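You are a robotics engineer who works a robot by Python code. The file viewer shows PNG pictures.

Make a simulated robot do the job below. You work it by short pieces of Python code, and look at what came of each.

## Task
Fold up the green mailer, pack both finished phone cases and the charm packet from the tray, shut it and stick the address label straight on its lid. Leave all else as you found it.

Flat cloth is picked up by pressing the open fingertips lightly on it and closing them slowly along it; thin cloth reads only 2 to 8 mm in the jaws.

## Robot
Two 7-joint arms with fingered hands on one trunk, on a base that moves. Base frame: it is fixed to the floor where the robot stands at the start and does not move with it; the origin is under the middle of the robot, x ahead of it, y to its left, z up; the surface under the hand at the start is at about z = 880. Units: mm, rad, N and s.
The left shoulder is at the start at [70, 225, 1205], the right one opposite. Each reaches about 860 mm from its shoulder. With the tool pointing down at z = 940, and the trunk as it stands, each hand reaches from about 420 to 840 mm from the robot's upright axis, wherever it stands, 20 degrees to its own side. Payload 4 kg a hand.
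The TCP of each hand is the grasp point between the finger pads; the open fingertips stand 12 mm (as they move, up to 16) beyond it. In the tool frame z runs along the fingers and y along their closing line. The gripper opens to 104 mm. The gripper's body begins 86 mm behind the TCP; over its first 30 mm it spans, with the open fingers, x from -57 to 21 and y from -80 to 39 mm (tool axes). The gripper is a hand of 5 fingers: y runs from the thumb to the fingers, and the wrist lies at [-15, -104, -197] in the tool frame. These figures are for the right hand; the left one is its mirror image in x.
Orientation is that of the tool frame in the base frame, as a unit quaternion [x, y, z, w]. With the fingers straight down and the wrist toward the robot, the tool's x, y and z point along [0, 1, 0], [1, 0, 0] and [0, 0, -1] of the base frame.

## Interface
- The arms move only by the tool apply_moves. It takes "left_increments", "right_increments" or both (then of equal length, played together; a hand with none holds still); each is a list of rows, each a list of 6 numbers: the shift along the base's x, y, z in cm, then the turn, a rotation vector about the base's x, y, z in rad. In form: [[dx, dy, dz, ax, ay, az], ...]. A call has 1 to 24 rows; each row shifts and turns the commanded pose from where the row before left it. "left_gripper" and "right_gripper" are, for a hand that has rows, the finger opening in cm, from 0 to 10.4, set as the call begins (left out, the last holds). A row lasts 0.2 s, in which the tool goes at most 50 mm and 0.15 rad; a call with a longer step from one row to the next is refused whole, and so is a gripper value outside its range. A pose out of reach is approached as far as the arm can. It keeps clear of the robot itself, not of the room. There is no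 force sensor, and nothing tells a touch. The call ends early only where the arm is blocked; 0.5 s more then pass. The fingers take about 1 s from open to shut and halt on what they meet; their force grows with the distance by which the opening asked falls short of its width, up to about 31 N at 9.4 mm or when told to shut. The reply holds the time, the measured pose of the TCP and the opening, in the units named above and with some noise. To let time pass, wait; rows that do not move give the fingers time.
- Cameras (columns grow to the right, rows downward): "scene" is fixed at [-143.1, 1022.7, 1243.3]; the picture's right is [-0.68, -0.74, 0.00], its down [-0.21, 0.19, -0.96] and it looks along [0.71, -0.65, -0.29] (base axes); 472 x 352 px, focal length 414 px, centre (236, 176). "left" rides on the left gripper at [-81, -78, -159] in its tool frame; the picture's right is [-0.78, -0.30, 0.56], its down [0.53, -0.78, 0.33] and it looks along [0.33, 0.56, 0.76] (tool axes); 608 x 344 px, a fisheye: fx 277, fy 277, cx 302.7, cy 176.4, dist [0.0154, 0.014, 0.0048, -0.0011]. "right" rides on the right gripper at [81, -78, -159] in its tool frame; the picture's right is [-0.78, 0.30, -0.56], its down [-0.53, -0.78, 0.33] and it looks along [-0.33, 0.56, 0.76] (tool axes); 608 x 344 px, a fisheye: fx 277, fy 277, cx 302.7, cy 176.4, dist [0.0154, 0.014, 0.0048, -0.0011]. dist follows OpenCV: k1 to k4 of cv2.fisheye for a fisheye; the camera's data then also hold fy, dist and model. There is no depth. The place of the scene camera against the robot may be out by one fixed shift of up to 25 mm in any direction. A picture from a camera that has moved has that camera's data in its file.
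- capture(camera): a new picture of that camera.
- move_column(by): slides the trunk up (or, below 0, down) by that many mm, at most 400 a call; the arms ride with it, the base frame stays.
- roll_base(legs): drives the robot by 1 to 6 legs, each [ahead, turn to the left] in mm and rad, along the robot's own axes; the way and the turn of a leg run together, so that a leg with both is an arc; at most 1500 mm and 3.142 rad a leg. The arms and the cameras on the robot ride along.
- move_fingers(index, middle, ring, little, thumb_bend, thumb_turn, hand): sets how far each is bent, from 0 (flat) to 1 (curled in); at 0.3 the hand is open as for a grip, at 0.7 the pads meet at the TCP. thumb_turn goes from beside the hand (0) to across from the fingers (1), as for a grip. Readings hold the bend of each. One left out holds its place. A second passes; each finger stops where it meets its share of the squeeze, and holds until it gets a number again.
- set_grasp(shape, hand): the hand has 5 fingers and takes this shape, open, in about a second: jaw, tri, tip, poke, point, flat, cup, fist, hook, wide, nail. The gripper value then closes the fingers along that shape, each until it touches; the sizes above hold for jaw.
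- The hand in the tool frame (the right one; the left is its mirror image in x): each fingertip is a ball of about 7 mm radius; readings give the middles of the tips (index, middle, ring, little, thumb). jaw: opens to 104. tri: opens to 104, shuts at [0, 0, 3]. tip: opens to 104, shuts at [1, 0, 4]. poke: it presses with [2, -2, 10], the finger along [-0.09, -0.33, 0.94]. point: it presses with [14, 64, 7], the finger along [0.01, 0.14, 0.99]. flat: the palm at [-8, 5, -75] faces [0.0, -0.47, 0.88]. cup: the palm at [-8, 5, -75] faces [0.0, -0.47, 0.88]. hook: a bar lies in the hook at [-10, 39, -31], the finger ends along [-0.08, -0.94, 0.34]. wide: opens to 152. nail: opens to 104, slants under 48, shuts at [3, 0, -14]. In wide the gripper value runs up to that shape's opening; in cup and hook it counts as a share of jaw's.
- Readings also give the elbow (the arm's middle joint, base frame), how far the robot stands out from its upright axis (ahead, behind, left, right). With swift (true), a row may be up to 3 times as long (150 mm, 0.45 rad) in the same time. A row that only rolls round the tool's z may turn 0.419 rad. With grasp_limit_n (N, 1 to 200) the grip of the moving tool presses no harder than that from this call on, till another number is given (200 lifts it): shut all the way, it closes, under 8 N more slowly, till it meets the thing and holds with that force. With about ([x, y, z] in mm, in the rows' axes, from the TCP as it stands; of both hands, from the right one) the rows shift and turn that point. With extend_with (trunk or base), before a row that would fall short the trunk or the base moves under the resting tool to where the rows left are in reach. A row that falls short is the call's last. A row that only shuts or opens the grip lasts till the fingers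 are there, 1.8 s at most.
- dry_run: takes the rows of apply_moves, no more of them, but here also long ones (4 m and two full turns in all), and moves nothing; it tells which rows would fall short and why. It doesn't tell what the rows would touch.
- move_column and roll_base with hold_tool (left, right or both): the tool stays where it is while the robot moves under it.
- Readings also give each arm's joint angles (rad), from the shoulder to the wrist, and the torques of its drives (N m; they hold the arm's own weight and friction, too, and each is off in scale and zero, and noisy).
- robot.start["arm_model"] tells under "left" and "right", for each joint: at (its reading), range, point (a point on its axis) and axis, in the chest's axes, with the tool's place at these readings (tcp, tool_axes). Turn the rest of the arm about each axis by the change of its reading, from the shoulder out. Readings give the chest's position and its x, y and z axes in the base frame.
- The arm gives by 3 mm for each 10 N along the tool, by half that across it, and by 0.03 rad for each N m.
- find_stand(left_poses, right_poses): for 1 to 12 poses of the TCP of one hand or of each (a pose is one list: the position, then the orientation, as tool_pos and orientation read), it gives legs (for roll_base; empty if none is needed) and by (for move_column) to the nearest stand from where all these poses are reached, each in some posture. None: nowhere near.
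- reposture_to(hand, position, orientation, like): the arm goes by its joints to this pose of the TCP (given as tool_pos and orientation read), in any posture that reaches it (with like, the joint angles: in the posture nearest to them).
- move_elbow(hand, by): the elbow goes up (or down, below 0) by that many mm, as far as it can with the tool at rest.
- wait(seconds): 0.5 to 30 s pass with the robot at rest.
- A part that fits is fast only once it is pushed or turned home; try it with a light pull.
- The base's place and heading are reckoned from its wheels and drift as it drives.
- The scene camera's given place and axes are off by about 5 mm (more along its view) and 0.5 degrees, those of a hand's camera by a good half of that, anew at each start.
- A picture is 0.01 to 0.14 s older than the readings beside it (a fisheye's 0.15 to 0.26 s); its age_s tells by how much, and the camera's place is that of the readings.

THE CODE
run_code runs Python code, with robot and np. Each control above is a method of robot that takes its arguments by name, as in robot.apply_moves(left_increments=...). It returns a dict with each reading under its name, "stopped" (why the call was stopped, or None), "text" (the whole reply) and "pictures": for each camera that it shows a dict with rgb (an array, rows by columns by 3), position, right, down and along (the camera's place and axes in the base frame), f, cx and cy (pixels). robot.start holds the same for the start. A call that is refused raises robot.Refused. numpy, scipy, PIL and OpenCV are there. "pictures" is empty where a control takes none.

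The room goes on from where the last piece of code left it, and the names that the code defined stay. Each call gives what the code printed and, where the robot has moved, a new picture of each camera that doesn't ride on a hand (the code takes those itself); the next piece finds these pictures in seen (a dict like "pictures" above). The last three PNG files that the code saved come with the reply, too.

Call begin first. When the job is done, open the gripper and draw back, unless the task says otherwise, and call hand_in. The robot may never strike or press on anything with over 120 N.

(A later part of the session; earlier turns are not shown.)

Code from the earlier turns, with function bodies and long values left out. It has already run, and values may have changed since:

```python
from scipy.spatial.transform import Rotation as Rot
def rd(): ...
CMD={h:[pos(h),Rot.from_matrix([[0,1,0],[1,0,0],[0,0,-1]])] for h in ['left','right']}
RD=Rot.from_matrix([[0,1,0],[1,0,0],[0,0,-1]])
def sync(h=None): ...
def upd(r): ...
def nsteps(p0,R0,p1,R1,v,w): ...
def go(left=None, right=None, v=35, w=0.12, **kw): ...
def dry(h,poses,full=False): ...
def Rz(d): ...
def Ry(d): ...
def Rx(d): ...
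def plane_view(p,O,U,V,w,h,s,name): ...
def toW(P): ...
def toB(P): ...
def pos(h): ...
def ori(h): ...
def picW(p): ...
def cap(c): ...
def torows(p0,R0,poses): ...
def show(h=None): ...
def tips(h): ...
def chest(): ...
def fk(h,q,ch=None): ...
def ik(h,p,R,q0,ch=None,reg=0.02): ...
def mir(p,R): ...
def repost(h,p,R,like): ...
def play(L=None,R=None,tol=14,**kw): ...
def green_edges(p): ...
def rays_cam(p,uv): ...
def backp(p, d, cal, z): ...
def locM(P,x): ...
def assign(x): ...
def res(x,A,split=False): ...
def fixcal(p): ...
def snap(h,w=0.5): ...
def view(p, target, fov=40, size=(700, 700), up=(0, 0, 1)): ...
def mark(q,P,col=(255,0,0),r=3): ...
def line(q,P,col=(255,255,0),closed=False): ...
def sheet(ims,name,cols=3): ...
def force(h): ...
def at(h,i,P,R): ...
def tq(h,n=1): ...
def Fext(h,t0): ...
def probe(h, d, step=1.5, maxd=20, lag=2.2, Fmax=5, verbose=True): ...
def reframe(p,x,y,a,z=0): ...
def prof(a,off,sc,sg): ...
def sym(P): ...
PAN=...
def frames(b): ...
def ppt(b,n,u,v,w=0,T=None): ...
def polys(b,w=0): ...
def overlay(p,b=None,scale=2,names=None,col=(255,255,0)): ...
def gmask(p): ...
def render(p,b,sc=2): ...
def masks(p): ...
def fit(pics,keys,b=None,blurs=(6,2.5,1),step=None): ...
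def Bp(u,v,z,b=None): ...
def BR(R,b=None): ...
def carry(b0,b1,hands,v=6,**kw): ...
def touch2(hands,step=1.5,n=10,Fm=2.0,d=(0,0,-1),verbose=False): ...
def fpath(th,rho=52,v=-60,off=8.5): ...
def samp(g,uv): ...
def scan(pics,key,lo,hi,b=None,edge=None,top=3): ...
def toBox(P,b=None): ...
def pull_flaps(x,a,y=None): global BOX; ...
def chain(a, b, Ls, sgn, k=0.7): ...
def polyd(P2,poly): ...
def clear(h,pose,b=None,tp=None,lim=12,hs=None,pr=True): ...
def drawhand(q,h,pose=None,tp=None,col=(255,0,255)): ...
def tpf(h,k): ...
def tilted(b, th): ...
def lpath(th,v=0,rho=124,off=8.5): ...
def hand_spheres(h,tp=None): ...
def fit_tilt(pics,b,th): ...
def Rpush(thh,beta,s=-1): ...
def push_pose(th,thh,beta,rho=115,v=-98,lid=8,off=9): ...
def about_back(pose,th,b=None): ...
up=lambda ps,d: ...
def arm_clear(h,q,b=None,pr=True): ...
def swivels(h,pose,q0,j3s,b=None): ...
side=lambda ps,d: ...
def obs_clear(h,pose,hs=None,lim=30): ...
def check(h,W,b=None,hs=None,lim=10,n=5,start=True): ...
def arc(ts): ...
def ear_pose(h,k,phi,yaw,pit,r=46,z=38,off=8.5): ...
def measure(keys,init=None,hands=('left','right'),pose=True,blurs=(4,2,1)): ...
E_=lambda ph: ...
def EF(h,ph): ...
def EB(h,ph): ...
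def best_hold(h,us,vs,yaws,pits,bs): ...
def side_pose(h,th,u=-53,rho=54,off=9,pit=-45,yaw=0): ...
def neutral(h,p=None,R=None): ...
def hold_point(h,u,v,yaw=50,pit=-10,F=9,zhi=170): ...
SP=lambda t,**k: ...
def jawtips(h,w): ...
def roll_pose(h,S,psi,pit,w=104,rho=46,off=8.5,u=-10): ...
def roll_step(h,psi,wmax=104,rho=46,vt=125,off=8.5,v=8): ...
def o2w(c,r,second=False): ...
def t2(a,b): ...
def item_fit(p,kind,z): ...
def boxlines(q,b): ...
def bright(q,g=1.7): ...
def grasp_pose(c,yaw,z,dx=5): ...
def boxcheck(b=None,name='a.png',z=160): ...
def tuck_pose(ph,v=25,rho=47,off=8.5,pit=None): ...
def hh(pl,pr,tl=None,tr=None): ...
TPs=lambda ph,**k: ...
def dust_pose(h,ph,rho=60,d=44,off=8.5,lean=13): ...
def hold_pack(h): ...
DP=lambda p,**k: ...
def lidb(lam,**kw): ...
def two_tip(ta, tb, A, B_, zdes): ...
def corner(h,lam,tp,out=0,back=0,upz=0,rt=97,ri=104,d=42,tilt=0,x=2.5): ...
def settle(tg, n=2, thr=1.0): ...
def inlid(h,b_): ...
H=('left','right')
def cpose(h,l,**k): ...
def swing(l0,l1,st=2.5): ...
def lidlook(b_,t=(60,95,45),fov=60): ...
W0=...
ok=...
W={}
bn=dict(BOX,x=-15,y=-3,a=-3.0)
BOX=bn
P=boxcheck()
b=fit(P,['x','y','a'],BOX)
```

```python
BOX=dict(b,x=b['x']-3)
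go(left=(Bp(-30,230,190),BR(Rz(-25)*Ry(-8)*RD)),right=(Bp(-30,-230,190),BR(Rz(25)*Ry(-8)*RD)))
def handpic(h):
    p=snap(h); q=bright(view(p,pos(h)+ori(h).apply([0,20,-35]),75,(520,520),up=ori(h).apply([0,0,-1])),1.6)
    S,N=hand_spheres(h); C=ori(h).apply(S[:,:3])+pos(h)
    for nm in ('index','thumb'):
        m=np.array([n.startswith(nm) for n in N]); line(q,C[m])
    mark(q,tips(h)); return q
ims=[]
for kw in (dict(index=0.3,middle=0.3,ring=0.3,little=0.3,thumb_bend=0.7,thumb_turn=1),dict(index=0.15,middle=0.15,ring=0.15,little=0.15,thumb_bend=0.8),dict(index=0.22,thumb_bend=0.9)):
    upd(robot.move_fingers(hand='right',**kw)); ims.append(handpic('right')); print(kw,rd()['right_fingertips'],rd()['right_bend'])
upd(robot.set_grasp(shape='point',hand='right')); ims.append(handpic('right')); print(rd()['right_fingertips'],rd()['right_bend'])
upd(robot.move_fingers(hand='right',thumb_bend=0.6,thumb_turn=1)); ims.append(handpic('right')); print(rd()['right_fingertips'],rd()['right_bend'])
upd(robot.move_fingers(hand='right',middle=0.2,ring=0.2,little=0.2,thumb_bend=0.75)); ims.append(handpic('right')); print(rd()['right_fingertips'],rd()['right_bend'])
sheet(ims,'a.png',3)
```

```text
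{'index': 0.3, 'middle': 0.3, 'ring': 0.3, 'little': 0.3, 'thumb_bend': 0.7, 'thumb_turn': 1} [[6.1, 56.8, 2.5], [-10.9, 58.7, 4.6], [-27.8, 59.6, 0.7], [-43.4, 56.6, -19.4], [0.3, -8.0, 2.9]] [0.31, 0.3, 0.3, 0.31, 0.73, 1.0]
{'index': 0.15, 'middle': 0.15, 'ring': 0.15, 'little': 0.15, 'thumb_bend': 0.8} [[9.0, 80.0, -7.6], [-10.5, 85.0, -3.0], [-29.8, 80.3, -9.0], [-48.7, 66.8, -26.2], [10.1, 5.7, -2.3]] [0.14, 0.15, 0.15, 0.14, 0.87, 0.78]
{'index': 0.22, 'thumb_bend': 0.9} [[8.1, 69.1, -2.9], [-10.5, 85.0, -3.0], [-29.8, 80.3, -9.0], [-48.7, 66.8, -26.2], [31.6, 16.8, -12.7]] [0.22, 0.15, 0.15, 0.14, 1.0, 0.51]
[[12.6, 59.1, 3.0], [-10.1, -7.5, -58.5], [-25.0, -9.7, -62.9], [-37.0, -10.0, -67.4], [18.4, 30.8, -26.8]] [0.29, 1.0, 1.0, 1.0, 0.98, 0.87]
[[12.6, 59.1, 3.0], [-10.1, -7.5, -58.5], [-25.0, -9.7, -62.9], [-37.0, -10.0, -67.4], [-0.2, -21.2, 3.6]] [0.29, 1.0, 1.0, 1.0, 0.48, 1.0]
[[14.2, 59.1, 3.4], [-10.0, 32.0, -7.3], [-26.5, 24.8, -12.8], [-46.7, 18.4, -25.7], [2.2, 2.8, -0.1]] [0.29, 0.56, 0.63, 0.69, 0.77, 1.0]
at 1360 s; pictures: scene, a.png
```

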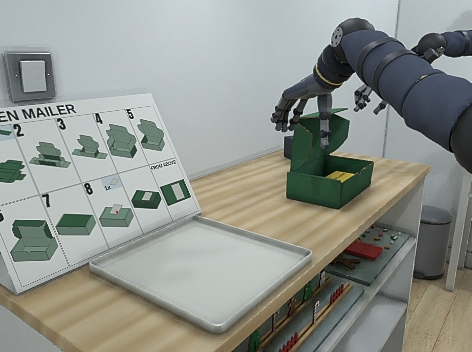

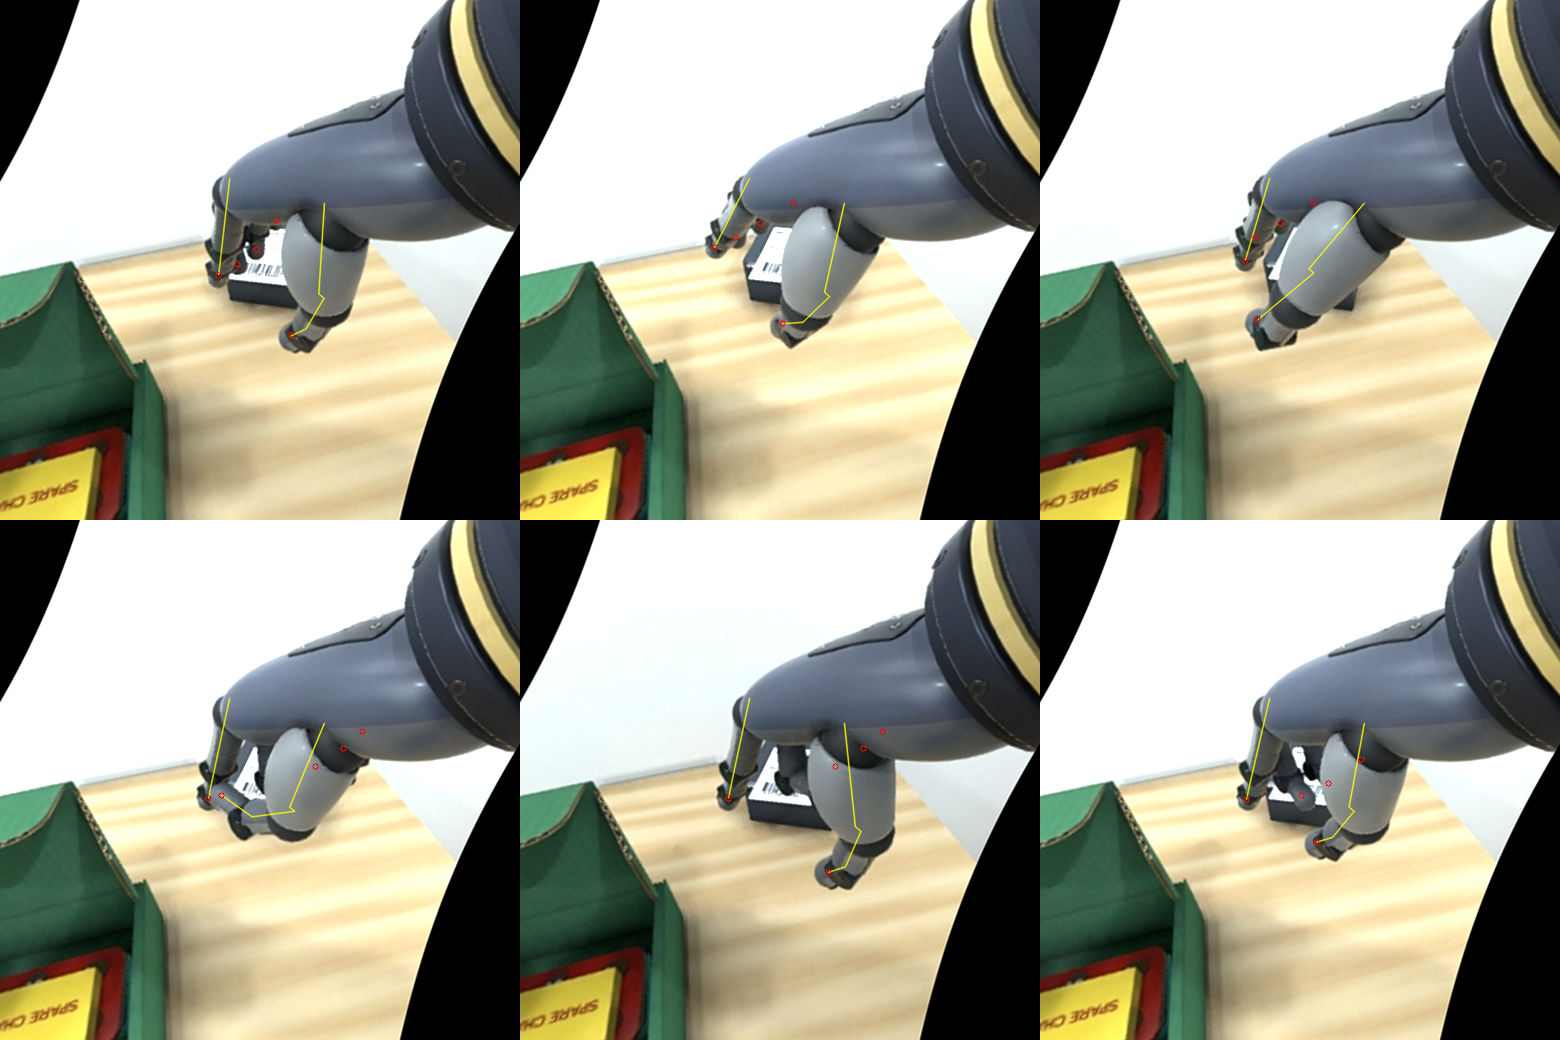

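```python
from scipy.optimize import least_squares
CFG={'a':(np.array([[6.1,57.5,2.5],[-10.5,85,-3],[-29.8,80.3,-9],[-48.7,66.8,-26.2],[0.3,-8,2.9]]),np.array([0,0.14,0.99])),
     'b':(np.array([[9,80,-7.6],[-11.1,105.6,-19.7],[-33.4,96.6,-23.7],[-54.8,74.9,-35.7],[2.2,2.8,0]]),np.array([0,0.46,0.89])),
     'c':(np.array([[8.1,69.1,-2.9],[-10.5,85,-3],[-29.8,80.3,-9],[-48.7,66.8,-26.2],[0.3,-8,2.9]]),np.array([0,0.32,0.95]))}
def ceil_info(pose,b_,tp,dr,h='right'):
    p,R=pose; Rl,t=frames(b_)['lid']; th=Rl.T@(R.apply(tp[4])+p-t)-[135.8,0,0]
    it=toBox(R.apply(tp[0])+p,b_); d=Rz(-b_['a']).apply(R.apply(dr)); c=toBox(ppt(b_,'lid',270.4,0),b_)
    d2=d[[0,2]]; n2=np.linalg.norm(d2); e=d2/n2; nn=np.array([-e[1],e[0]]); w=it[[0,2]]-c[[0,2]]
    tt=(w@e)/n2
    return dict(rho=th[0],v=abs(th[1]),d=th[2],slope=np.degrees(np.arctan2(-e[1],e[0])),gap=w@nn,t=tt,vc=abs(it[1]-tt*d[1]))
def dists(pose,b_,hs):
    S,N=hs; C=pose[1].apply(S[:,:3])+pose[0]; T=frames(b_); D=[]
    for n in ('lid','tuck','DR','DL','TR','TL','F'):
        Q=(C-T[n][1])@T[n][0]; D.append(np.hypot(polyd(Q[:,:2],np.array(PAN[n][2],float)),Q[:,2])-S[:,3]-1.5)
    return np.array(D)
def ceil_opt(lam,tp,dr,slope,x0,tc=18,wreg=1):
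    b_=lidb(lam,DL=93,DR=93); hs=hand_spheres('right',tp); N=hs[1]
    need=np.array([-9 if n in('index3','index2') else -2 if n=='thumb3' else 4 if n in('index1','thumb2') else 7 for n in N])
    def f(x):
        pose=(Bp(*x[:3]),BR(Rot.from_rotvec(x[3:]/50)*RD)); I=ceil_info(pose,b_,tp,dr)
        hin=lambda v,a,c:max(a-v,0)+max(v-c,0)
        return np.r_[5*(I['v']-109),5*(I['gap']-8.5),(I['slope']-slope)*1,(I['t']-tc)*0.7,2*hin(I['rho'],80,102),2*hin(I['d'],30,44),2*hin(I['vc'],40,85),np.maximum(need-dists(pose,b_,hs).min(0),0)*2,0.03*wreg*(x[3:]-x0[3:])]
    s=least_squares(f,x0); x=s.x; pose=(Bp(*x[:3]),BR(Rot.from_rotvec(x[3:]/50)*RD))
    return x,pose,ceil_info(pose,b_,tp,dr),s.cost,b_
for k,(tp,dr) in CFG.items():
    x=np.r_[20,-100,170,(Ry(-50)*Rz(40)).as_rotvec()*50]; q=np.array(rd()['right_joint angles'])
    for lam,sl in ((84,38),(70,33),(55,28),(40,22)):
        x,pose,I,c,b_=ceil_opt(lam,tp,dr,sl,x); q,e=ik('right',*pose,q)
        print(k,lam,{a:round(float(v)) for a,v in I.items()},round(c),x[:3].round(),pose[1].apply([0,0,1]).round(2),pose[1].apply([0,1,0]).round(2),q.round(1),round(e,2),clear('right',pose,b_,tp,lim=7,pr=False)[:5])
```

```text
a 84 {'rho': 91, 'v': 109, 'd': 30, 'slope': 39, 'gap': 8, 't': 15, 'vc': 85} 3 [  37. -107.  164.] [ 0.68  0.05 -0.73] [0.69 0.27 0.67] [ 1.   0.8 -1.5  2.  -0.3 -1.   1.4] 0.0 [(-3.2, 'lid', 'index2'), (-3.2, 'lid', 'index3'), (-3.2, 'tuck', 'index2'), (-3.2, 'tuck', 'index3'), (0.1, 'DR', 'thumb3')]
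a 70 {'rho': 93, 'v': 109, 'd': 33, 'slope': 33, 'gap': 8, 't': 18, 'vc': 85} 0 [  12. -107.  153.] [ 0.76  0.06 -0.65] [0.61 0.28 0.74] [ 0.9  0.8 -1.5  2.  -0.6 -1.   1.5] 0.0 [(-3.8, 'lid', 'index2'), (-3.8, 'lid', 'index3'), (-3.8, 'tuck', 'index2'), (-3.8, 'tuck', 'index3'), (0.2, 'DR', 'thumb3')]
a 55 {'rho': 100, 'v': 109, 'd': 40, 'slope': 28, 'gap': 8, 't': 18, 'vc': 85} 0 [ -16. -107.  136.] [ 0.81  0.05 -0.58] [0.54 0.29 0.79] [ 0.8  0.8 -1.5  2.1 -0.8 -1.1  1.6] 0.0 [(-3.8, 'lid', 'index2'), (-3.8, 'lid', 'index3'), (-3.8, 'tuck', 'index2'), (-3.8, 'tuck', 'index3'), (0.6, 'DR', 'thumb3')]
a 40 {'rho': 102, 'v': 109, 'd': 42, 'slope': 22, 'gap': 8, 't': 18, 'vc': 85} 0 [ -32. -107.  110.] [ 0.85  0.21 -0.48] [0.39 0.35 0.85] [ 0.8  0.8 -1.6  1.9 -1.2 -0.9  1.9] 0.0 [(-3.8, 'lid', 'index2'), (-3.8, 'lid', 'index3'), (-3.8, 'tuck', 'index2'), (-3.8, 'tuck', 'index3'), (0.7, 'DR', 'thumb3')]
b 84 {'rho': 102, 'v': 109, 'd': 30, 'slope': 38, 'gap': 8, 't': 18, 'vc': 59} 0 [  31. -112.  166.] [ 0.5  -0.09 -0.86] [0.73 0.58 0.36] [ 1.3  0.8 -1.6  2.   0.3 -0.9  0.9] 0.0 [(-2.3, 'lid', 'index2'), (-2.3, 'lid', 'index3'), (-2.3, 'tuck', 'index2'), (-2.3, 'tuck', 'index3'), (0.1, 'DR', 'thumb3')]
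b 70 {'rho': 102, 'v': 109, 'd': 35, 'slope': 33, 'gap': 8, 't': 18, 'vc': 62} 0 [   4. -112.  152.] [ 0.57  0.01 -0.82] [0.67 0.58 0.47] [ 1.2  0.8 -1.6  2.1  0.  -0.8  1. ] 0.0 [(-2.4, 'lid', 'index2'), (-2.4, 'lid', 'index3'), (-2.4, 'tuck', 'index2'), (-2.4, 'tuck', 'index3'), (0.3, 'DR', 'thumb3')]
b 55 {'rho': 102, 'v': 109, 'd': 37, 'slope': 28, 'gap': 8, 't': 18, 'vc': 64} 0 [ -17. -112.  130.] [ 0.63  0.16 -0.76] [0.54 0.61 0.57] [ 1.   0.9 -1.5  2.1 -0.3 -0.6  1.1] 0.0 [(-2.4, 'lid', 'index2'), (-2.4, 'lid', 'index3'), (-2.4, 'tuck', 'index2'), (-2.4, 'tuck', 'index3'), (0.4, 'DR', 'thumb3')]
b 40 {'rho': 102, 'v': 109, 'd': 39, 'slope': 22, 'gap': 8, 't': 18, 'vc': 66} 0 [ -31. -112.  103.] [ 0.68  0.28 -0.68] [0.39 0.65 0.66] [ 0.6  0.9 -1.2  2.  -0.7 -0.3  1.3] 0.0 [(-2.4, 'lid', 'index2'), (-2.4, 'lid', 'index3'), (-2.4, 'tuck', 'index2'), (-2.4, 'tuck', 'index3'), (0.5, 'DR', 'thumb3')]
c 84 {'rho': 94, 'v': 109, 'd': 30, 'slope': 38, 'gap': 8, 't': 18, 'vc': 62} 0 [  36. -105.  165.] [ 0.59 -0.06 -0.8 ] [0.71 0.51 0.48] [ 1.2  0.7 -1.5  2.   0.  -0.9  1. ] 0.0 [(-2.6, 'lid', 'index2'), (-2.6, 'lid', 'index3'), (-2.6, 'tuck', 'index2'), (-2.6, 'tuck', 'index3'), (0.1, 'DR', 'thumb3')]
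c 70 {'rho': 99, 'v': 109, 'd': 36, 'slope': 33, 'gap': 8, 't': 18, 'vc': 63} 0 [   7. -105.  156.] [ 0.66 -0.06 -0.75] [0.67 0.51 0.55] [ 1.1  0.8 -1.6  2.1 -0.2 -1.   1.1] 0.0 [(-2.7, 'lid', 'index2'), (-2.7, 'lid', 'index3'), (-2.7, 'tuck', 'index2'), (-2.7, 'tuck', 'index3'), (0.4, 'DR', 'thumb3')]
c 55 {'rho': 102, 'v': 109, 'd': 42, 'slope': 28, 'gap': 8, 't': 18, 'vc': 65} 0 [ -18. -105.  136.] [ 0.72  0.03 -0.69] [0.59 0.51 0.63] [ 1.   0.8 -1.6  2.1 -0.5 -0.9  1.3] 0.0 [(-2.7, 'lid', 'index2'), (-2.7, 'lid', 'index3'), (-2.7, 'tuck', 'index2'), (-2.7, 'tuck', 'index3'), (0.7, 'DR', 'thumb3')]
c 40 {'rho': 102, 'v': 109, 'd': 44, 'slope': 22, 'gap': 8, 't': 18, 'vc': 67} 0 [ -33. -105.  109.] [ 0.78  0.18 -0.6 ] [0.43 0.55 0.72] [ 0.8  0.9 -1.6  2.  -0.9 -0.7  1.6] 0.0 [(-2.7, 'lid', 'index2'), (-2.7, 'lid', 'index3'), (-2.7, 'tuck', 'index2'), (-2.7, 'tuck', 'index3'), (0.8, 'DR', 'thumb3')]
at 1360 s; pictures: none, as the robot has not moved
```

```python
for h in H:
    upd(robot.set_grasp(shape='jaw',hand=h)); upd(robot.move_fingers(hand=h,index=0.15,middle=0.03,ring=0.03,little=0.03,thumb_bend=0.73,thumb_turn=1))
upd(robot.wait(seconds=0.5))
TPS={h:np.array(rd()[h+'_fingertips']) for h in H}; print(TPS,[rd()[h+'_bend'] for h in H])
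MX=np.diag([-1,1,1.]); MY=np.diag([1,-1,1.])
def plan_ceil(h,lams,slopes):
    tp=TPS[h]*([-1,1,1] if h=='left' else 1); x=np.r_[31,-112,166,(Ry(-35)*Rz(40)).as_rotvec()*50]; X=[]
    for lam,sl in zip(lams,slopes):
        x,pose,I,c,b_=ceil_opt(lam,tp,CFG['b'][1],sl,x); X.append(x.copy())
        print(h,lam,{a:round(float(v)) for a,v in I.items()},round(c),x[:3].round(),pose[1].apply([0,0,1]).round(2))
    return np.array(X)
LAMS=[84,70,55,45,35]; XC={h:plan_ceil(h,LAMS,[36,29,24,21,19]) for h in H}
from scipy.interpolate import CubicSpline
def cp2(h,lam,d=(0,0,0)):
    x=CubicSpline(LAMS[::-1],XC[h][::-1])(lam); p=x[:3]+np.array([d[0],-d[1],d[2]]); R=Rot.from_rotvec(x[3:]/50)*RD
    if h=='left': p=MY@p; R=Rot.from_matrix(MY@R.as_matrix()@MX)
    return Bp(*p),BR(R)
for h in H:
    Wp=[cp2(h,84,(-10,90,45)),cp2(h,84,(8,24,6))]
    check(h,Wp,lim=10); dry(h,Wp+[cp2(h,l) for l in LAMS])
    for l in (84,62,35): clear(h,cp2(h,l),lidb(l,DL=93,DR=93),lim=9)
print(hh(cp2('left',60),cp2('right',60)))
```

```text
{'left': array([[ -8.7,  78.6,  -8.4],
       [ 11.1, 101.5, -14.8],
       [ 31.7,  93.9, -21.4],
       [ 51.5,  73.9, -33. ],
       [  1.7, -15.8,   5. ]]), 'right': array([[  9.3,  79. ,  -8.3],
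       [-10.7, 102.2, -15. ],
       [-31.8,  93.8, -20.2],
       [-52.2,  73. , -33.3],
       [  1.1,  -2.9,   0.9]])} [[0.15, 0.03, 0.03, 0.02, 0.33, 1.0], [0.15, 0.03, 0.03, 0.04, 0.81, 0.86]]
left 84 {'rho': 87, 'v': 109, 'd': 32, 'slope': 36, 'gap': 8, 't': 18, 'vc': 46} 0 [ 37. -97. 162.] [ 0.54 -0.   -0.84]
left 70 {'rho': 90, 'v': 109, 'd': 40, 'slope': 29, 'gap': 8, 't': 18, 'vc': 48} 0 [  9. -98. 151.] [ 0.63  0.01 -0.78]
left 55 {'rho': 96, 'v': 109, 'd': 44, 'slope': 24, 'gap': 9, 't': 18, 'vc': 46} 0 [-15. -98. 134.] [ 0.7   0.02 -0.71]
left 45 {'rho': 101, 'v': 109, 'd': 44, 'slope': 21, 'gap': 9, 't': 18, 'vc': 43} 0 [-28. -97. 120.] [ 0.75  0.02 -0.66]
left 35 {'rho': 102, 'v': 109, 'd': 44, 'slope': 19, 'gap': 9, 't': 18, 'vc': 42} 0 [-36. -97. 103.] [ 0.78  0.08 -0.63]
right 84 {'rho': 96, 'v': 109, 'd': 30, 'slope': 36, 'gap': 8, 't': 18, 'vc': 56} 0 [  34. -108.  163.] [ 0.53 -0.05 -0.85]
right 70 {'rho': 99, 'v': 109, 'd': 36, 'slope': 29, 'gap': 8, 't': 18, 'vc': 58} 0 [   6. -108.  152.] [ 0.62 -0.04 -0.78]
right 55 {'rho': 102, 'v': 109, 'd': 41, 'slope': 24, 'gap': 8, 't': 18, 'vc': 60} 0 [ -18. -108.  131.] [ 0.68  0.04 -0.73]
right 45 {'rho': 102, 'v': 109, 'd': 43, 'slope': 21, 'gap': 8, 't': 18, 'vc': 61} 0 [ -29. -108.  114.] [ 0.71  0.15 -0.68]
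right 35 {'rho': 102, 'v': 109, 'd': 43, 'slope': 19, 'gap': 8, 't': 18, 'vc': 61} 0 [ -35. -108.   95.] [ 0.72  0.25 -0.64]
   left 0 []
   left 1 [(7.2, 'lid', 'index2'), (7.2, 'tuck', 'index2')]
every row is in reach
left fingertips at the last pose, as now bent (base frame): [[442.0, 155.0, 1028.0], [455.0, 155.0, 1056.0], [455.0, 176.0, 1066.0], [443.0, 204.0, 1073.0], [410.0, 225.0, 970.0]]
   left [(-2.1, 'lid', 'index2'), (-2.1, 'lid', 'index3'), (-2.1, 'tuck', 'index2'), (-2.1, 'tuck', 'index3'), (0.2, 'DL', 'thumb3'), (4.0, 'DL', 'thumb2'), (4.9, 'tuck', 'index1')]
   left [(-2.1, 'lid', 'index2'), (-2.1, 'lid', 'index3'), (-2.1, 'tuck', 'index2'), (-2.1, 'tuck', 'index3'), (0.7, 'DL', 'thumb3'), (5.2, 'DL', 'thumb2'), (7.7, 'tuck', 'index1')]
   left [(-2.0, 'lid', 'index2'), (-2.0, 'lid', 'index3'), (-2.0, 'tuck', 'index2'), (-2.0, 'tuck', 'index3'), (0.8, 'DL', 'thumb3')]
   right 0 []
   right 1 [(7.2, 'lid', 'index2'), (7.2, 'tuck', 'index2')]
every row is in reach
right fingertips at the last pose, as now bent (base frame): [[456.0, 73.0, 1031.0], [471.0, 75.0, 1058.0], [482.0, 56.0, 1064.0], [485.0, 25.0, 1066.0], [453.0, 13.0, 973.0]]
   right [(-2.1, 'lid', 'index2'), (-2.1, 'lid', 'index3'), (-2.1, 'tuck', 'index2'), (-2.1, 'tuck', 'index3'), (0.1, 'DR', 'thumb3'), (5.2, 'tuck', 'index1'), (6.5, 'DR', 'thumb2')]
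   right [(-2.2, 'lid', 'index2'), (-2.2, 'lid', 'index3'), (-2.2, 'tuck', 'index2'), (-2.2, 'tuck', 'index3'), (0.5, 'DR', 'thumb3'), (8.0, 'tuck', 'index1'), (8.9, 'DR', 'thumb2')]
   right [(-2.1, 'lid', 'index2'), (-2.1, 'lid', 'index3'), (-2.1, 'tuck', 'index2'), (-2.1, 'tuck', 'index3'), (0.7, 'DR', 'thumb3'), (7.9, 'tuck', 'index1'), (8.2, 'lid', 'index1')]
(81, 'index3', 'index3')
at 1368 s; pictures: scene
```

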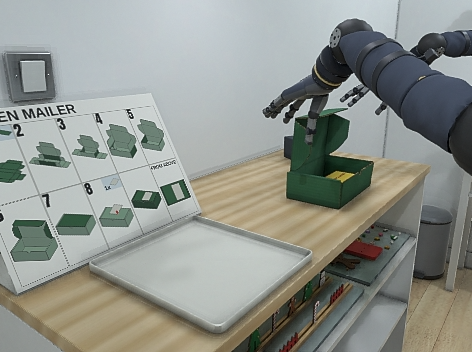

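```python
for h in H:
    upd(robot.move_fingers(hand=h,thumb_bend=0.70,thumb_turn=1)); print(h,rd()[h+'_fingertips'][4],rd()[h+'_bend'])
upd(robot.wait(seconds=2))
for h in H: print(h,rd()[h+'_fingertips'],rd()[h+'_bend'])
```

```text
left [2.2, -18.3, 6.1] [0.15, 0.03, 0.03, 0.01, 0.33, 1.0]
right [-1.6, -13.8, 5.0] [0.15, 0.03, 0.03, 0.02, 0.79, 1.0]
left [[-8.7, 78.6, -8.4], [11.1, 101.5, -14.8], [31.7, 93.9, -21.4], [51.9, 74.6, -35.4], [2.0, -19.6, 5.9]] [0.15, 0.03, 0.03, 0.0, 0.33, 1.0]
right [[9.3, 79.0, -8.3], [-10.7, 102.2, -15.0], [-31.8, 93.8, -20.2], [-50.8, 74.9, -34.0], [-2.6, -19.0, 6.2]] [0.15, 0.03, 0.03, 0.01, 0.33, 1.0]
at 1372 s; pictures: scene
```

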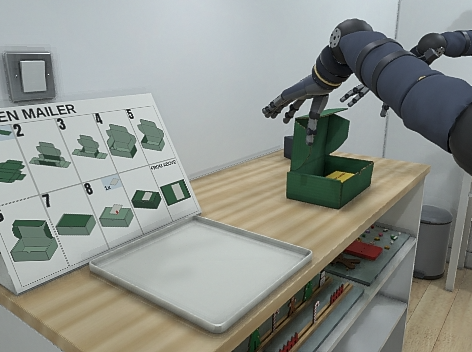

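```python
upd(robot.wait(seconds=4))
for h in H: print(h,rd()[h+'_fingertips'][4],rd()[h+'_bend'])
ims=[handpic(h) for h in H]
for h in H:
    upd(robot.move_fingers(hand=h,thumb_bend=0.78,thumb_turn=1)); print(h,rd()[h+'_fingertips'][4],rd()[h+'_bend'])
for i in range(3):
    upd(robot.wait(seconds=2)); print([(rd()[h+'_fingertips'][4],rd()[h+'_bend'][4:]) for h in H])
ims+=[handpic(h) for h in H]
sheet(ims,'a.png',2)
```

```text
left [2.0, -19.6, 5.9] [0.15, 0.03, 0.03, 0.0, 0.33, 1.0]
right [-2.6, -19.0, 6.2] [0.15, 0.03, 0.03, 0.03, 0.33, 1.0]
left [0.1, -8.2, 4.7] [0.15, 0.03, 0.03, 0.0, 0.78, 1.0]
right [-0.4, -8.7, 5.3] [0.15, 0.03, 0.03, 0.03, 0.78, 1.0]
[([0.2, -8.9, 5.6], [0.33, 1.0]), ([-0.4, -8.7, 5.3], [0.78, 1.0])]
[([0.2, -8.9, 5.6], [0.33, 1.0]), ([-0.4, -8.7, 5.3], [0.78, 1.0])]
[([0.2, -8.9, 5.6], [0.33, 1.0]), ([-0.4, -8.7, 5.3], [0.78, 1.0])]
at 1386 s; pictures: scene, a.png
```

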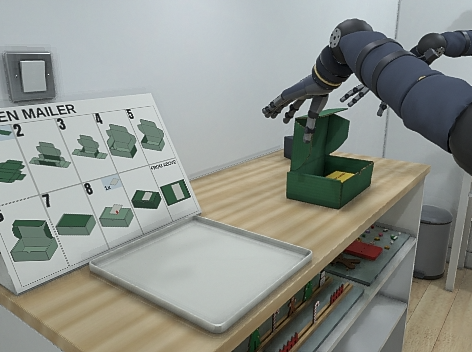

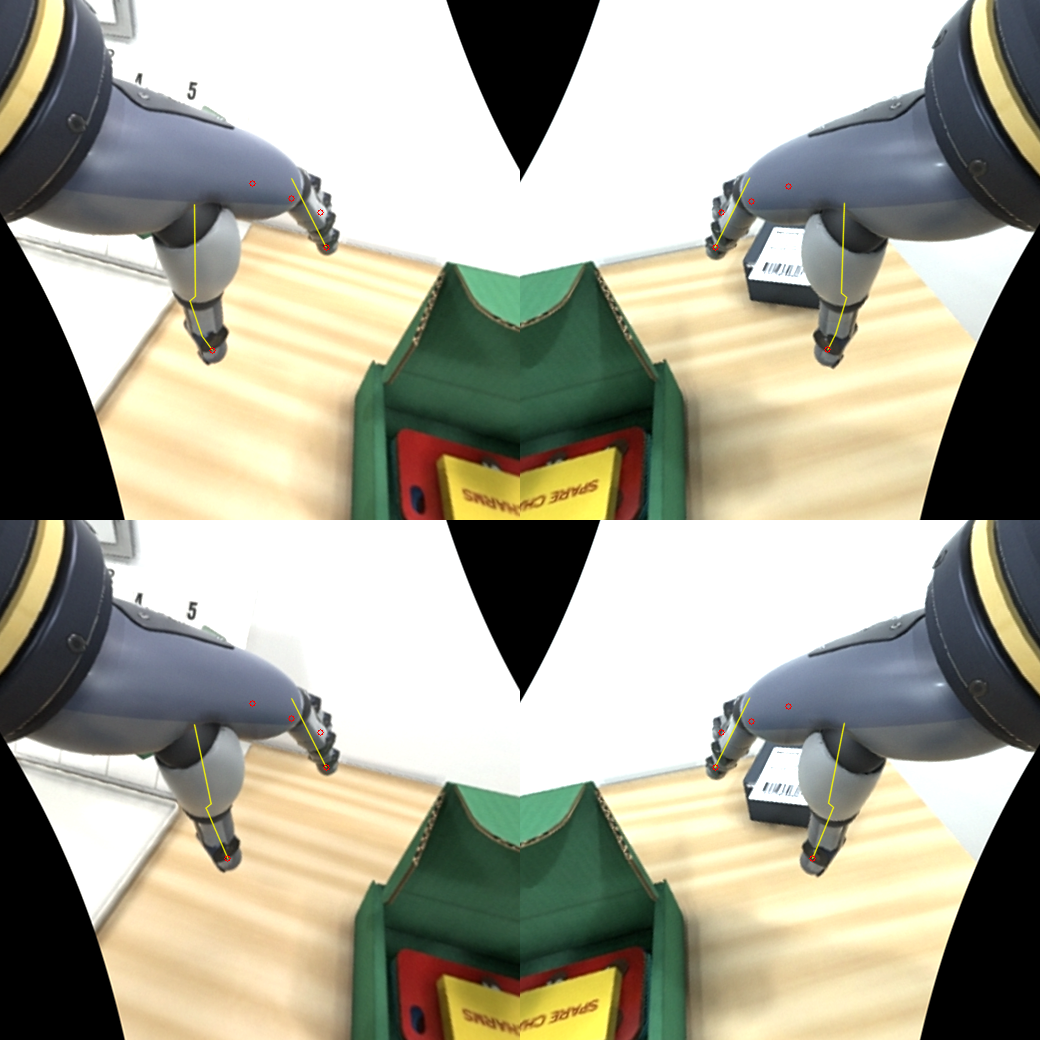

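```python
for h in H: upd(robot.set_grasp(shape='jaw',hand=h))
go(left=CMD['left'][:] and (CMD['left'][0],None),right=(CMD['right'][0],None),left_gripper=0.8,right_gripper=0.8); upd(robot.wait(seconds=1))
for h in H: print(h,rd()[h+'_fingertips'],rd()[h+'_bend'])
for h in H: upd(robot.move_fingers(hand=h,index=0.15,middle=0.03,ring=0.03,little=0.03))
for i in range(3):
    upd(robot.wait(seconds=1.5)); print([(rd()[h+'_fingertips'][0],rd()[h+'_fingertips'][4],rd()[h+'_bend'][4:]) for h in H])
sheet([handpic(h) for h in H],'a.png',2)
```

```text
left [[-6.2, 11.5, 4.1], [10.7, 11.6, 3.8], [28.1, 11.7, -0.3], [43.1, 14.0, -11.6], [-0.3, -11.6, 2.6]] [0.67, 0.67, 0.67, 0.66, 0.67, 1.0]
right [[5.7, 11.5, 4.2], [-11.0, 10.7, 4.3], [-27.6, 12.5, -0.1], [-42.5, 13.6, -11.9], [0.0, -12.7, 3.2]] [0.67, 0.67, 0.67, 0.67, 0.67, 1.0]
[([-9.9, 80.0, -7.9], [-0.3, -11.6, 2.6], [0.76, 1.0]), ([7.8, 76.6, -5.5], [0.0, -12.7, 3.2], [0.77, 1.0])]
[([-9.9, 80.0, -7.9], [-0.3, -11.6, 2.6], [0.76, 1.0]), ([8.8, 77.1, -5.5], [0.0, -12.7, 3.2], [0.79, 1.0])]
[([-9.9, 80.0, -7.9], [-0.3, -11.6, 2.6], [0.76, 1.0]), ([7.9, 76.8, -6.8], [0.0, -12.7, 3.2], [0.79, 1.0])]
at 1399 s; pictures: scene, a.png
```

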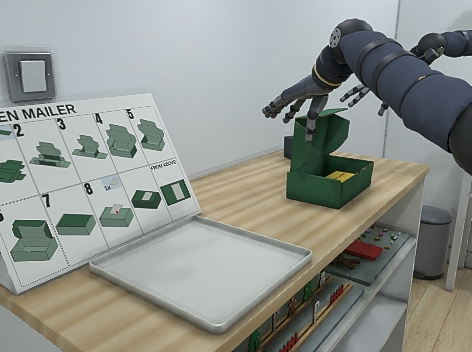

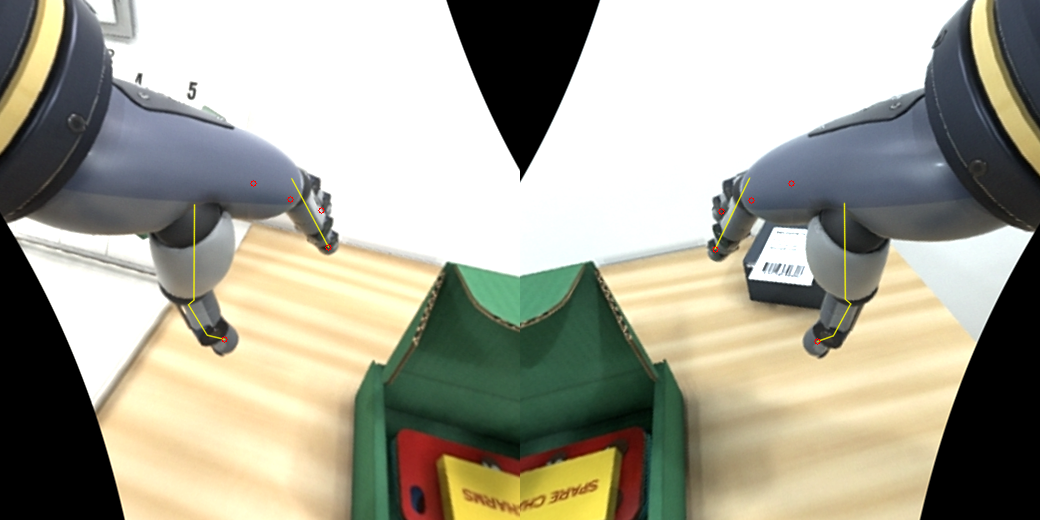

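```python
TPS={h:np.array(rd()[h+'_fingertips']) for h in H}
XC={h:plan_ceil(h,LAMS,[36,29,24,21,19]) for h in H}
W={}
for h in H:
    W[h]=[cp2(h,84,(-10,90,45)),cp2(h,84,(8,26,8))]
    check(h,W[h],lim=10); r=dry(h,W[h]+[cp2(h,l) for l in LAMS]); assert 'every row' in r['text']
    for l in (84,62,35): clear(h,cp2(h,l),lidb(l,DL=93,DR=93),lim=9)
go(**{h:W[h][0] for h in H}); go(**{h:W[h][1] for h in H},v=14)
tg={h:cp2(h,84,(2,1.5,3)) for h in H}
go(**tg,v=4); settle(tg)
for h in H: print(h,inlid(h,BOX)[[0,4]])
P=lidlook(lidb(84,DL=92,DR=92))
```

```text
left 84 {'rho': 92, 'v': 109, 'd': 34, 'slope': 36, 'gap': 8, 't': 18, 'vc': 47} 0 [  36. -102.  164.] [ 0.54 -0.04 -0.84]
left 70 {'rho': 95, 'v': 109, 'd': 40, 'slope': 29, 'gap': 8, 't': 18, 'vc': 49} 0 [   7. -102.  152.] [ 0.63 -0.03 -0.78]
left 55 {'rho': 102, 'v': 109, 'd': 44, 'slope': 24, 'gap': 9, 't': 18, 'vc': 48} 0 [ -18. -102.  135.] [ 0.7  -0.02 -0.71]
left 45 {'rho': 102, 'v': 109, 'd': 44, 'slope': 21, 'gap': 8, 't': 18, 'vc': 48} 0 [ -28. -102.  118.] [ 0.74  0.06 -0.67]
left 35 {'rho': 102, 'v': 109, 'd': 44, 'slope': 19, 'gap': 8, 't': 18, 'vc': 47} 0 [ -35. -101.  100.] [ 0.76  0.14 -0.63]
right 84 {'rho': 92, 'v': 109, 'd': 33, 'slope': 36, 'gap': 8, 't': 18, 'vc': 47} 0 [  36. -101.  165.] [ 0.54 -0.04 -0.84]
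right 70 {'rho': 95, 'v': 109, 'd': 40, 'slope': 29, 'gap': 8, 't': 18, 'vc': 50} 0 [   8. -101.  153.] [ 0.63 -0.03 -0.78]
right 55 {'rho': 102, 'v': 109, 'd': 44, 'slope': 24, 'gap': 9, 't': 18, 'vc': 48} 0 [ -18. -101.  136.] [ 0.7  -0.02 -0.71]
right 45 {'rho': 102, 'v': 109, 'd': 44, 'slope': 21, 'gap': 8, 't': 18, 'vc': 48} 0 [ -28. -101.  119.] [ 0.74  0.06 -0.67]
right 35 {'rho': 102, 'v': 109, 'd': 44, 'slope': 19, 'gap': 8, 't': 18, 'vc': 48} 0 [ -35. -100.  101.] [ 0.76  0.15 -0.63]
   left 0 []
   left 1 [(9.0, 'lid', 'index2'), (9.0, 'tuck', 'index2')]
every row is in reach
left fingertips at the last pose, as now bent (base frame): [[440.0, 160.0, 1028.0], [453.0, 161.0, 1056.0], [455.0, 183.0, 1064.0], [444.0, 211.0, 1072.0], [410.0, 226.0, 970.0]]
   left [(-2.2, 'lid', 'index2'), (-2.2, 'lid', 'index3'), (-2.2, 'tuck', 'index2'), (-2.2, 'tuck', 'index3'), (0.2, 'DL', 'thumb3'), (5.4, 'tuck', 'index1'), (6.3, 'DL', 'thumb2')]
   left [(-2.3, 'lid', 'index2'), (-2.3, 'lid', 'index3'), (-2.3, 'tuck', 'index2'), (-2.3, 'tuck', 'index3'), (0.7, 'DL', 'thumb3'), (8.3, 'DL', 'thumb2'), (8.5, 'tuck', 'index1')]
   left [(-2.2, 'lid', 'index2'), (-2.2, 'lid', 'index3'), (-2.2, 'tuck', 'index2'), (-2.2, 'tuck', 'index3'), (0.8, 'DL', 'thumb3')]
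   right 0 []
   right 1 [(9.3, 'lid', 'index2'), (9.3, 'tuck', 'index2')]
every row is in reach
right fingertips at the last pose, as now bent (base frame): [[454.0, 84.0, 1030.0], [466.0, 89.0, 1060.0], [477.0, 70.0, 1068.0], [478.0, 39.0, 1076.0], [452.0, 13.0, 973.0]]
   right [(-2.0, 'lid', 'index2'), (-2.0, 'lid', 'index3'), (-2.0, 'tuck', 'index2'), (-2.0, 'tuck', 'index3'), (0.2, 'DR', 'thumb3'), (5.6, 'DR', 'thumb2'), (5.8, 'tuck', 'index1')]
   right [(-2.1, 'lid', 'index2'), (-2.1, 'lid', 'index3'), (-2.1, 'tuck', 'index2'), (-2.1, 'tuck', 'index3'), (0.7, 'DR', 'thumb3'), (7.9, 'DR', 'thumb2'), (8.9, 'tuck', 'index1')]
   right [(-1.9, 'lid', 'index2'), (-1.9, 'lid', 'index3'), (-1.9, 'tuck', 'index2'), (-1.9, 'tuck', 'index3'), (0.8, 'DR', 'thumb3')]
{'left': array([0.2, 0.1, 2. ]), 'right': array([ 2.4, -0.4, -0.3])}
left [[134.4  43.8 -21.7]
 [ 96.6 112.9  30.9]]
right [[ 131.8  -43.8  -23.5]
 [  94.7 -111.3   27.9]]
at 1408 s; pictures: scene, a.png
```

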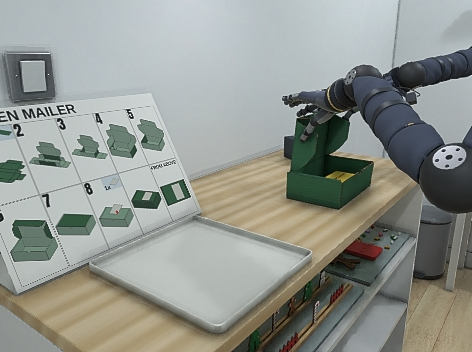

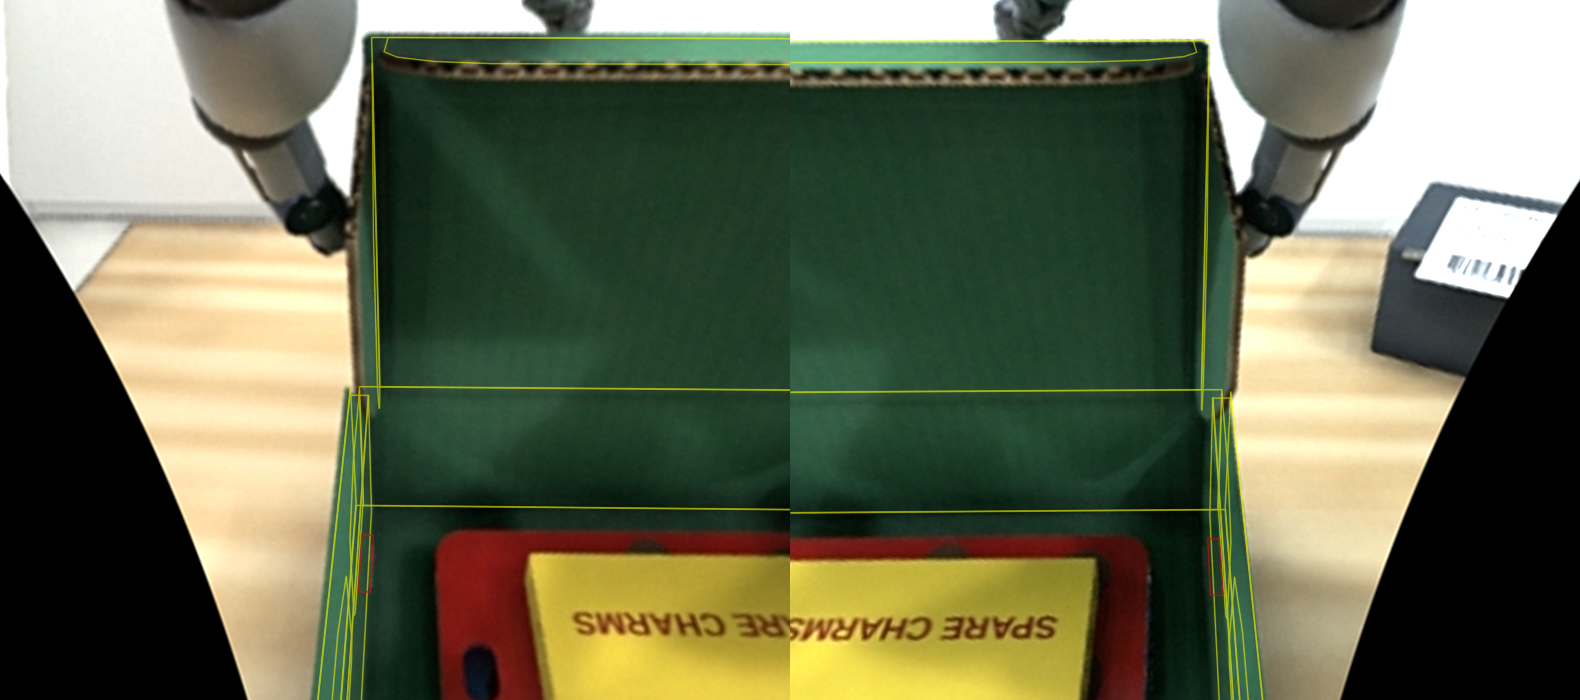

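```python
DV={'left':-2.5,'right':-2.0}
def swing2(l0,l1,st=2.0,du=0):
    ls=np.linspace(l0,l1,int(abs(l1-l0)/st)+2)[1:]
    play([cp2('left',l,(du,DV['left'],0)) for l in ls],[cp2('right',l,(du,DV['right'],0)) for l in ls]); upd(robot.wait(seconds=0.5))
go(**{h:cp2(h,84,(0,DV[h],0)) for h in H},v=3)
swing2(84,72); b_=lidb(72,DL=92,DR=92)
for h in H: print(h,inlid(h,b_)[[0,4]].tolist(),(pos(h)-CMD[h][0]).round(1))
P=lidlook(b_)
```

```text
left [[127.3, 40.7, -19.6], [91.1, 109.0, 39.4]] [ 1.2 -0.1 -3. ]
right [[130.4, -42.4, -18.0], [96.3, -109.1, 38.4]] [-0.6 -0.3  0.5]
at 1412 s; pictures: scene, a.png
```

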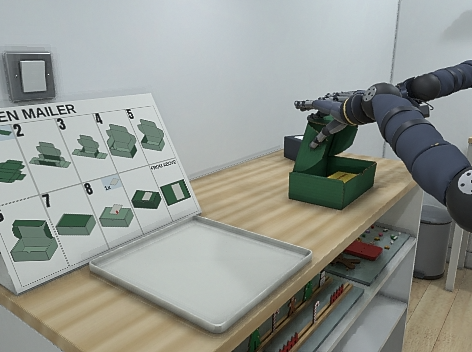

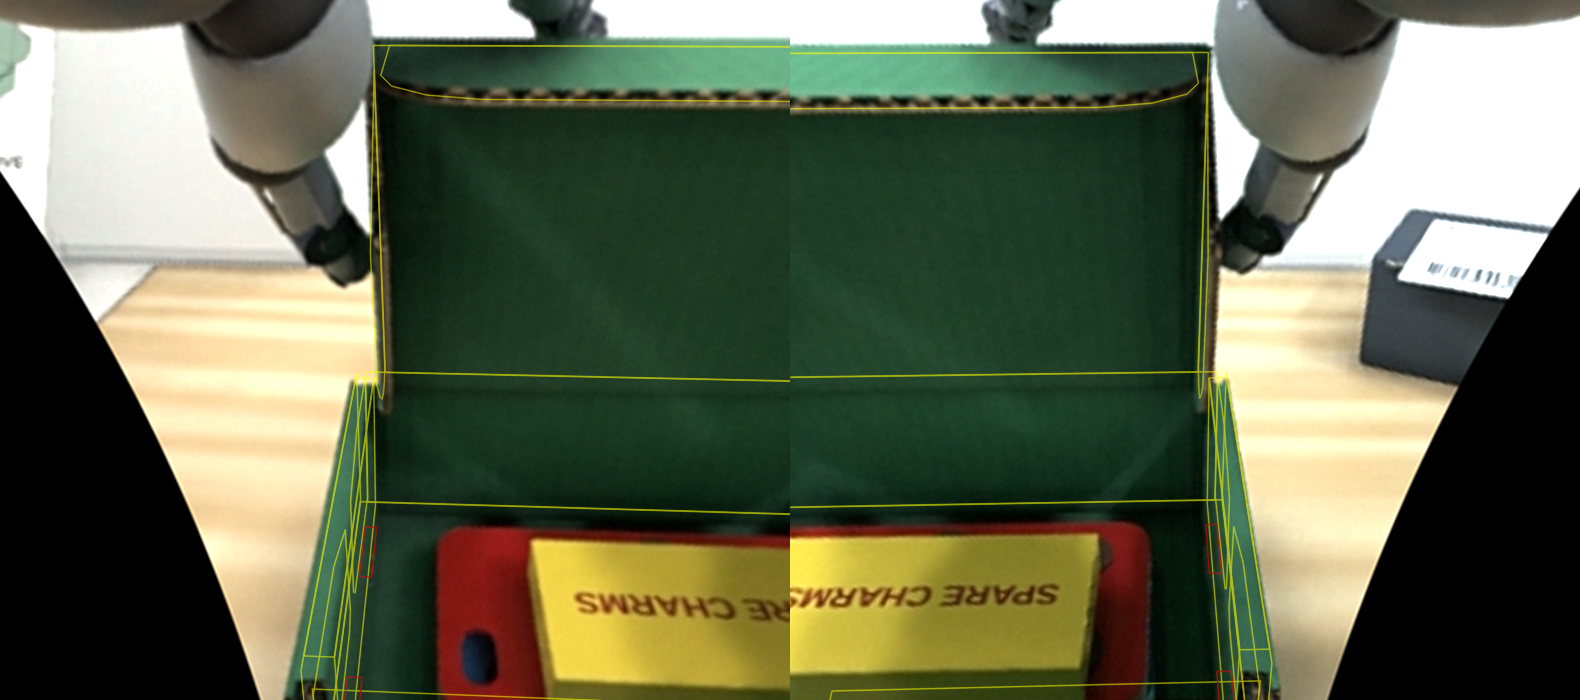

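```python
DV['right']=-3.2
go(**{h:cp2(h,72,(-2,DV[h],0)) for h in H},v=3)
swing2(72,58,du=-3); b_=lidb(58,DL=92,DR=92); b_['x']-=6
for h in H: print(h,inlid(h,b_)[[0,4]].tolist(),(pos(h)-CMD[h][0]).round(1))
P=[snap('left'),snap('right')]
b1=fit(P,['x','y','a','lid'],b_); print(93-b1['lid'])
sheet([overlay(p,b1,2) for p in P],'a.png',1)
```

```text
left [[124.5, 39.6, -21.5], [97.8, 105.9, 41.1]] [ 1.  -3.4  0.2]
right [[127.4, -39.6, -19.7], [102.6, -107.7, 39.7]] [-1.  -0.5  1.9]
{'x': -30.5, 'y': -6.5, 'a': -4.5, 'lid': 31.4} cost 9084.6
61.58873972019455
at 1417 s; pictures: scene, a.png
```

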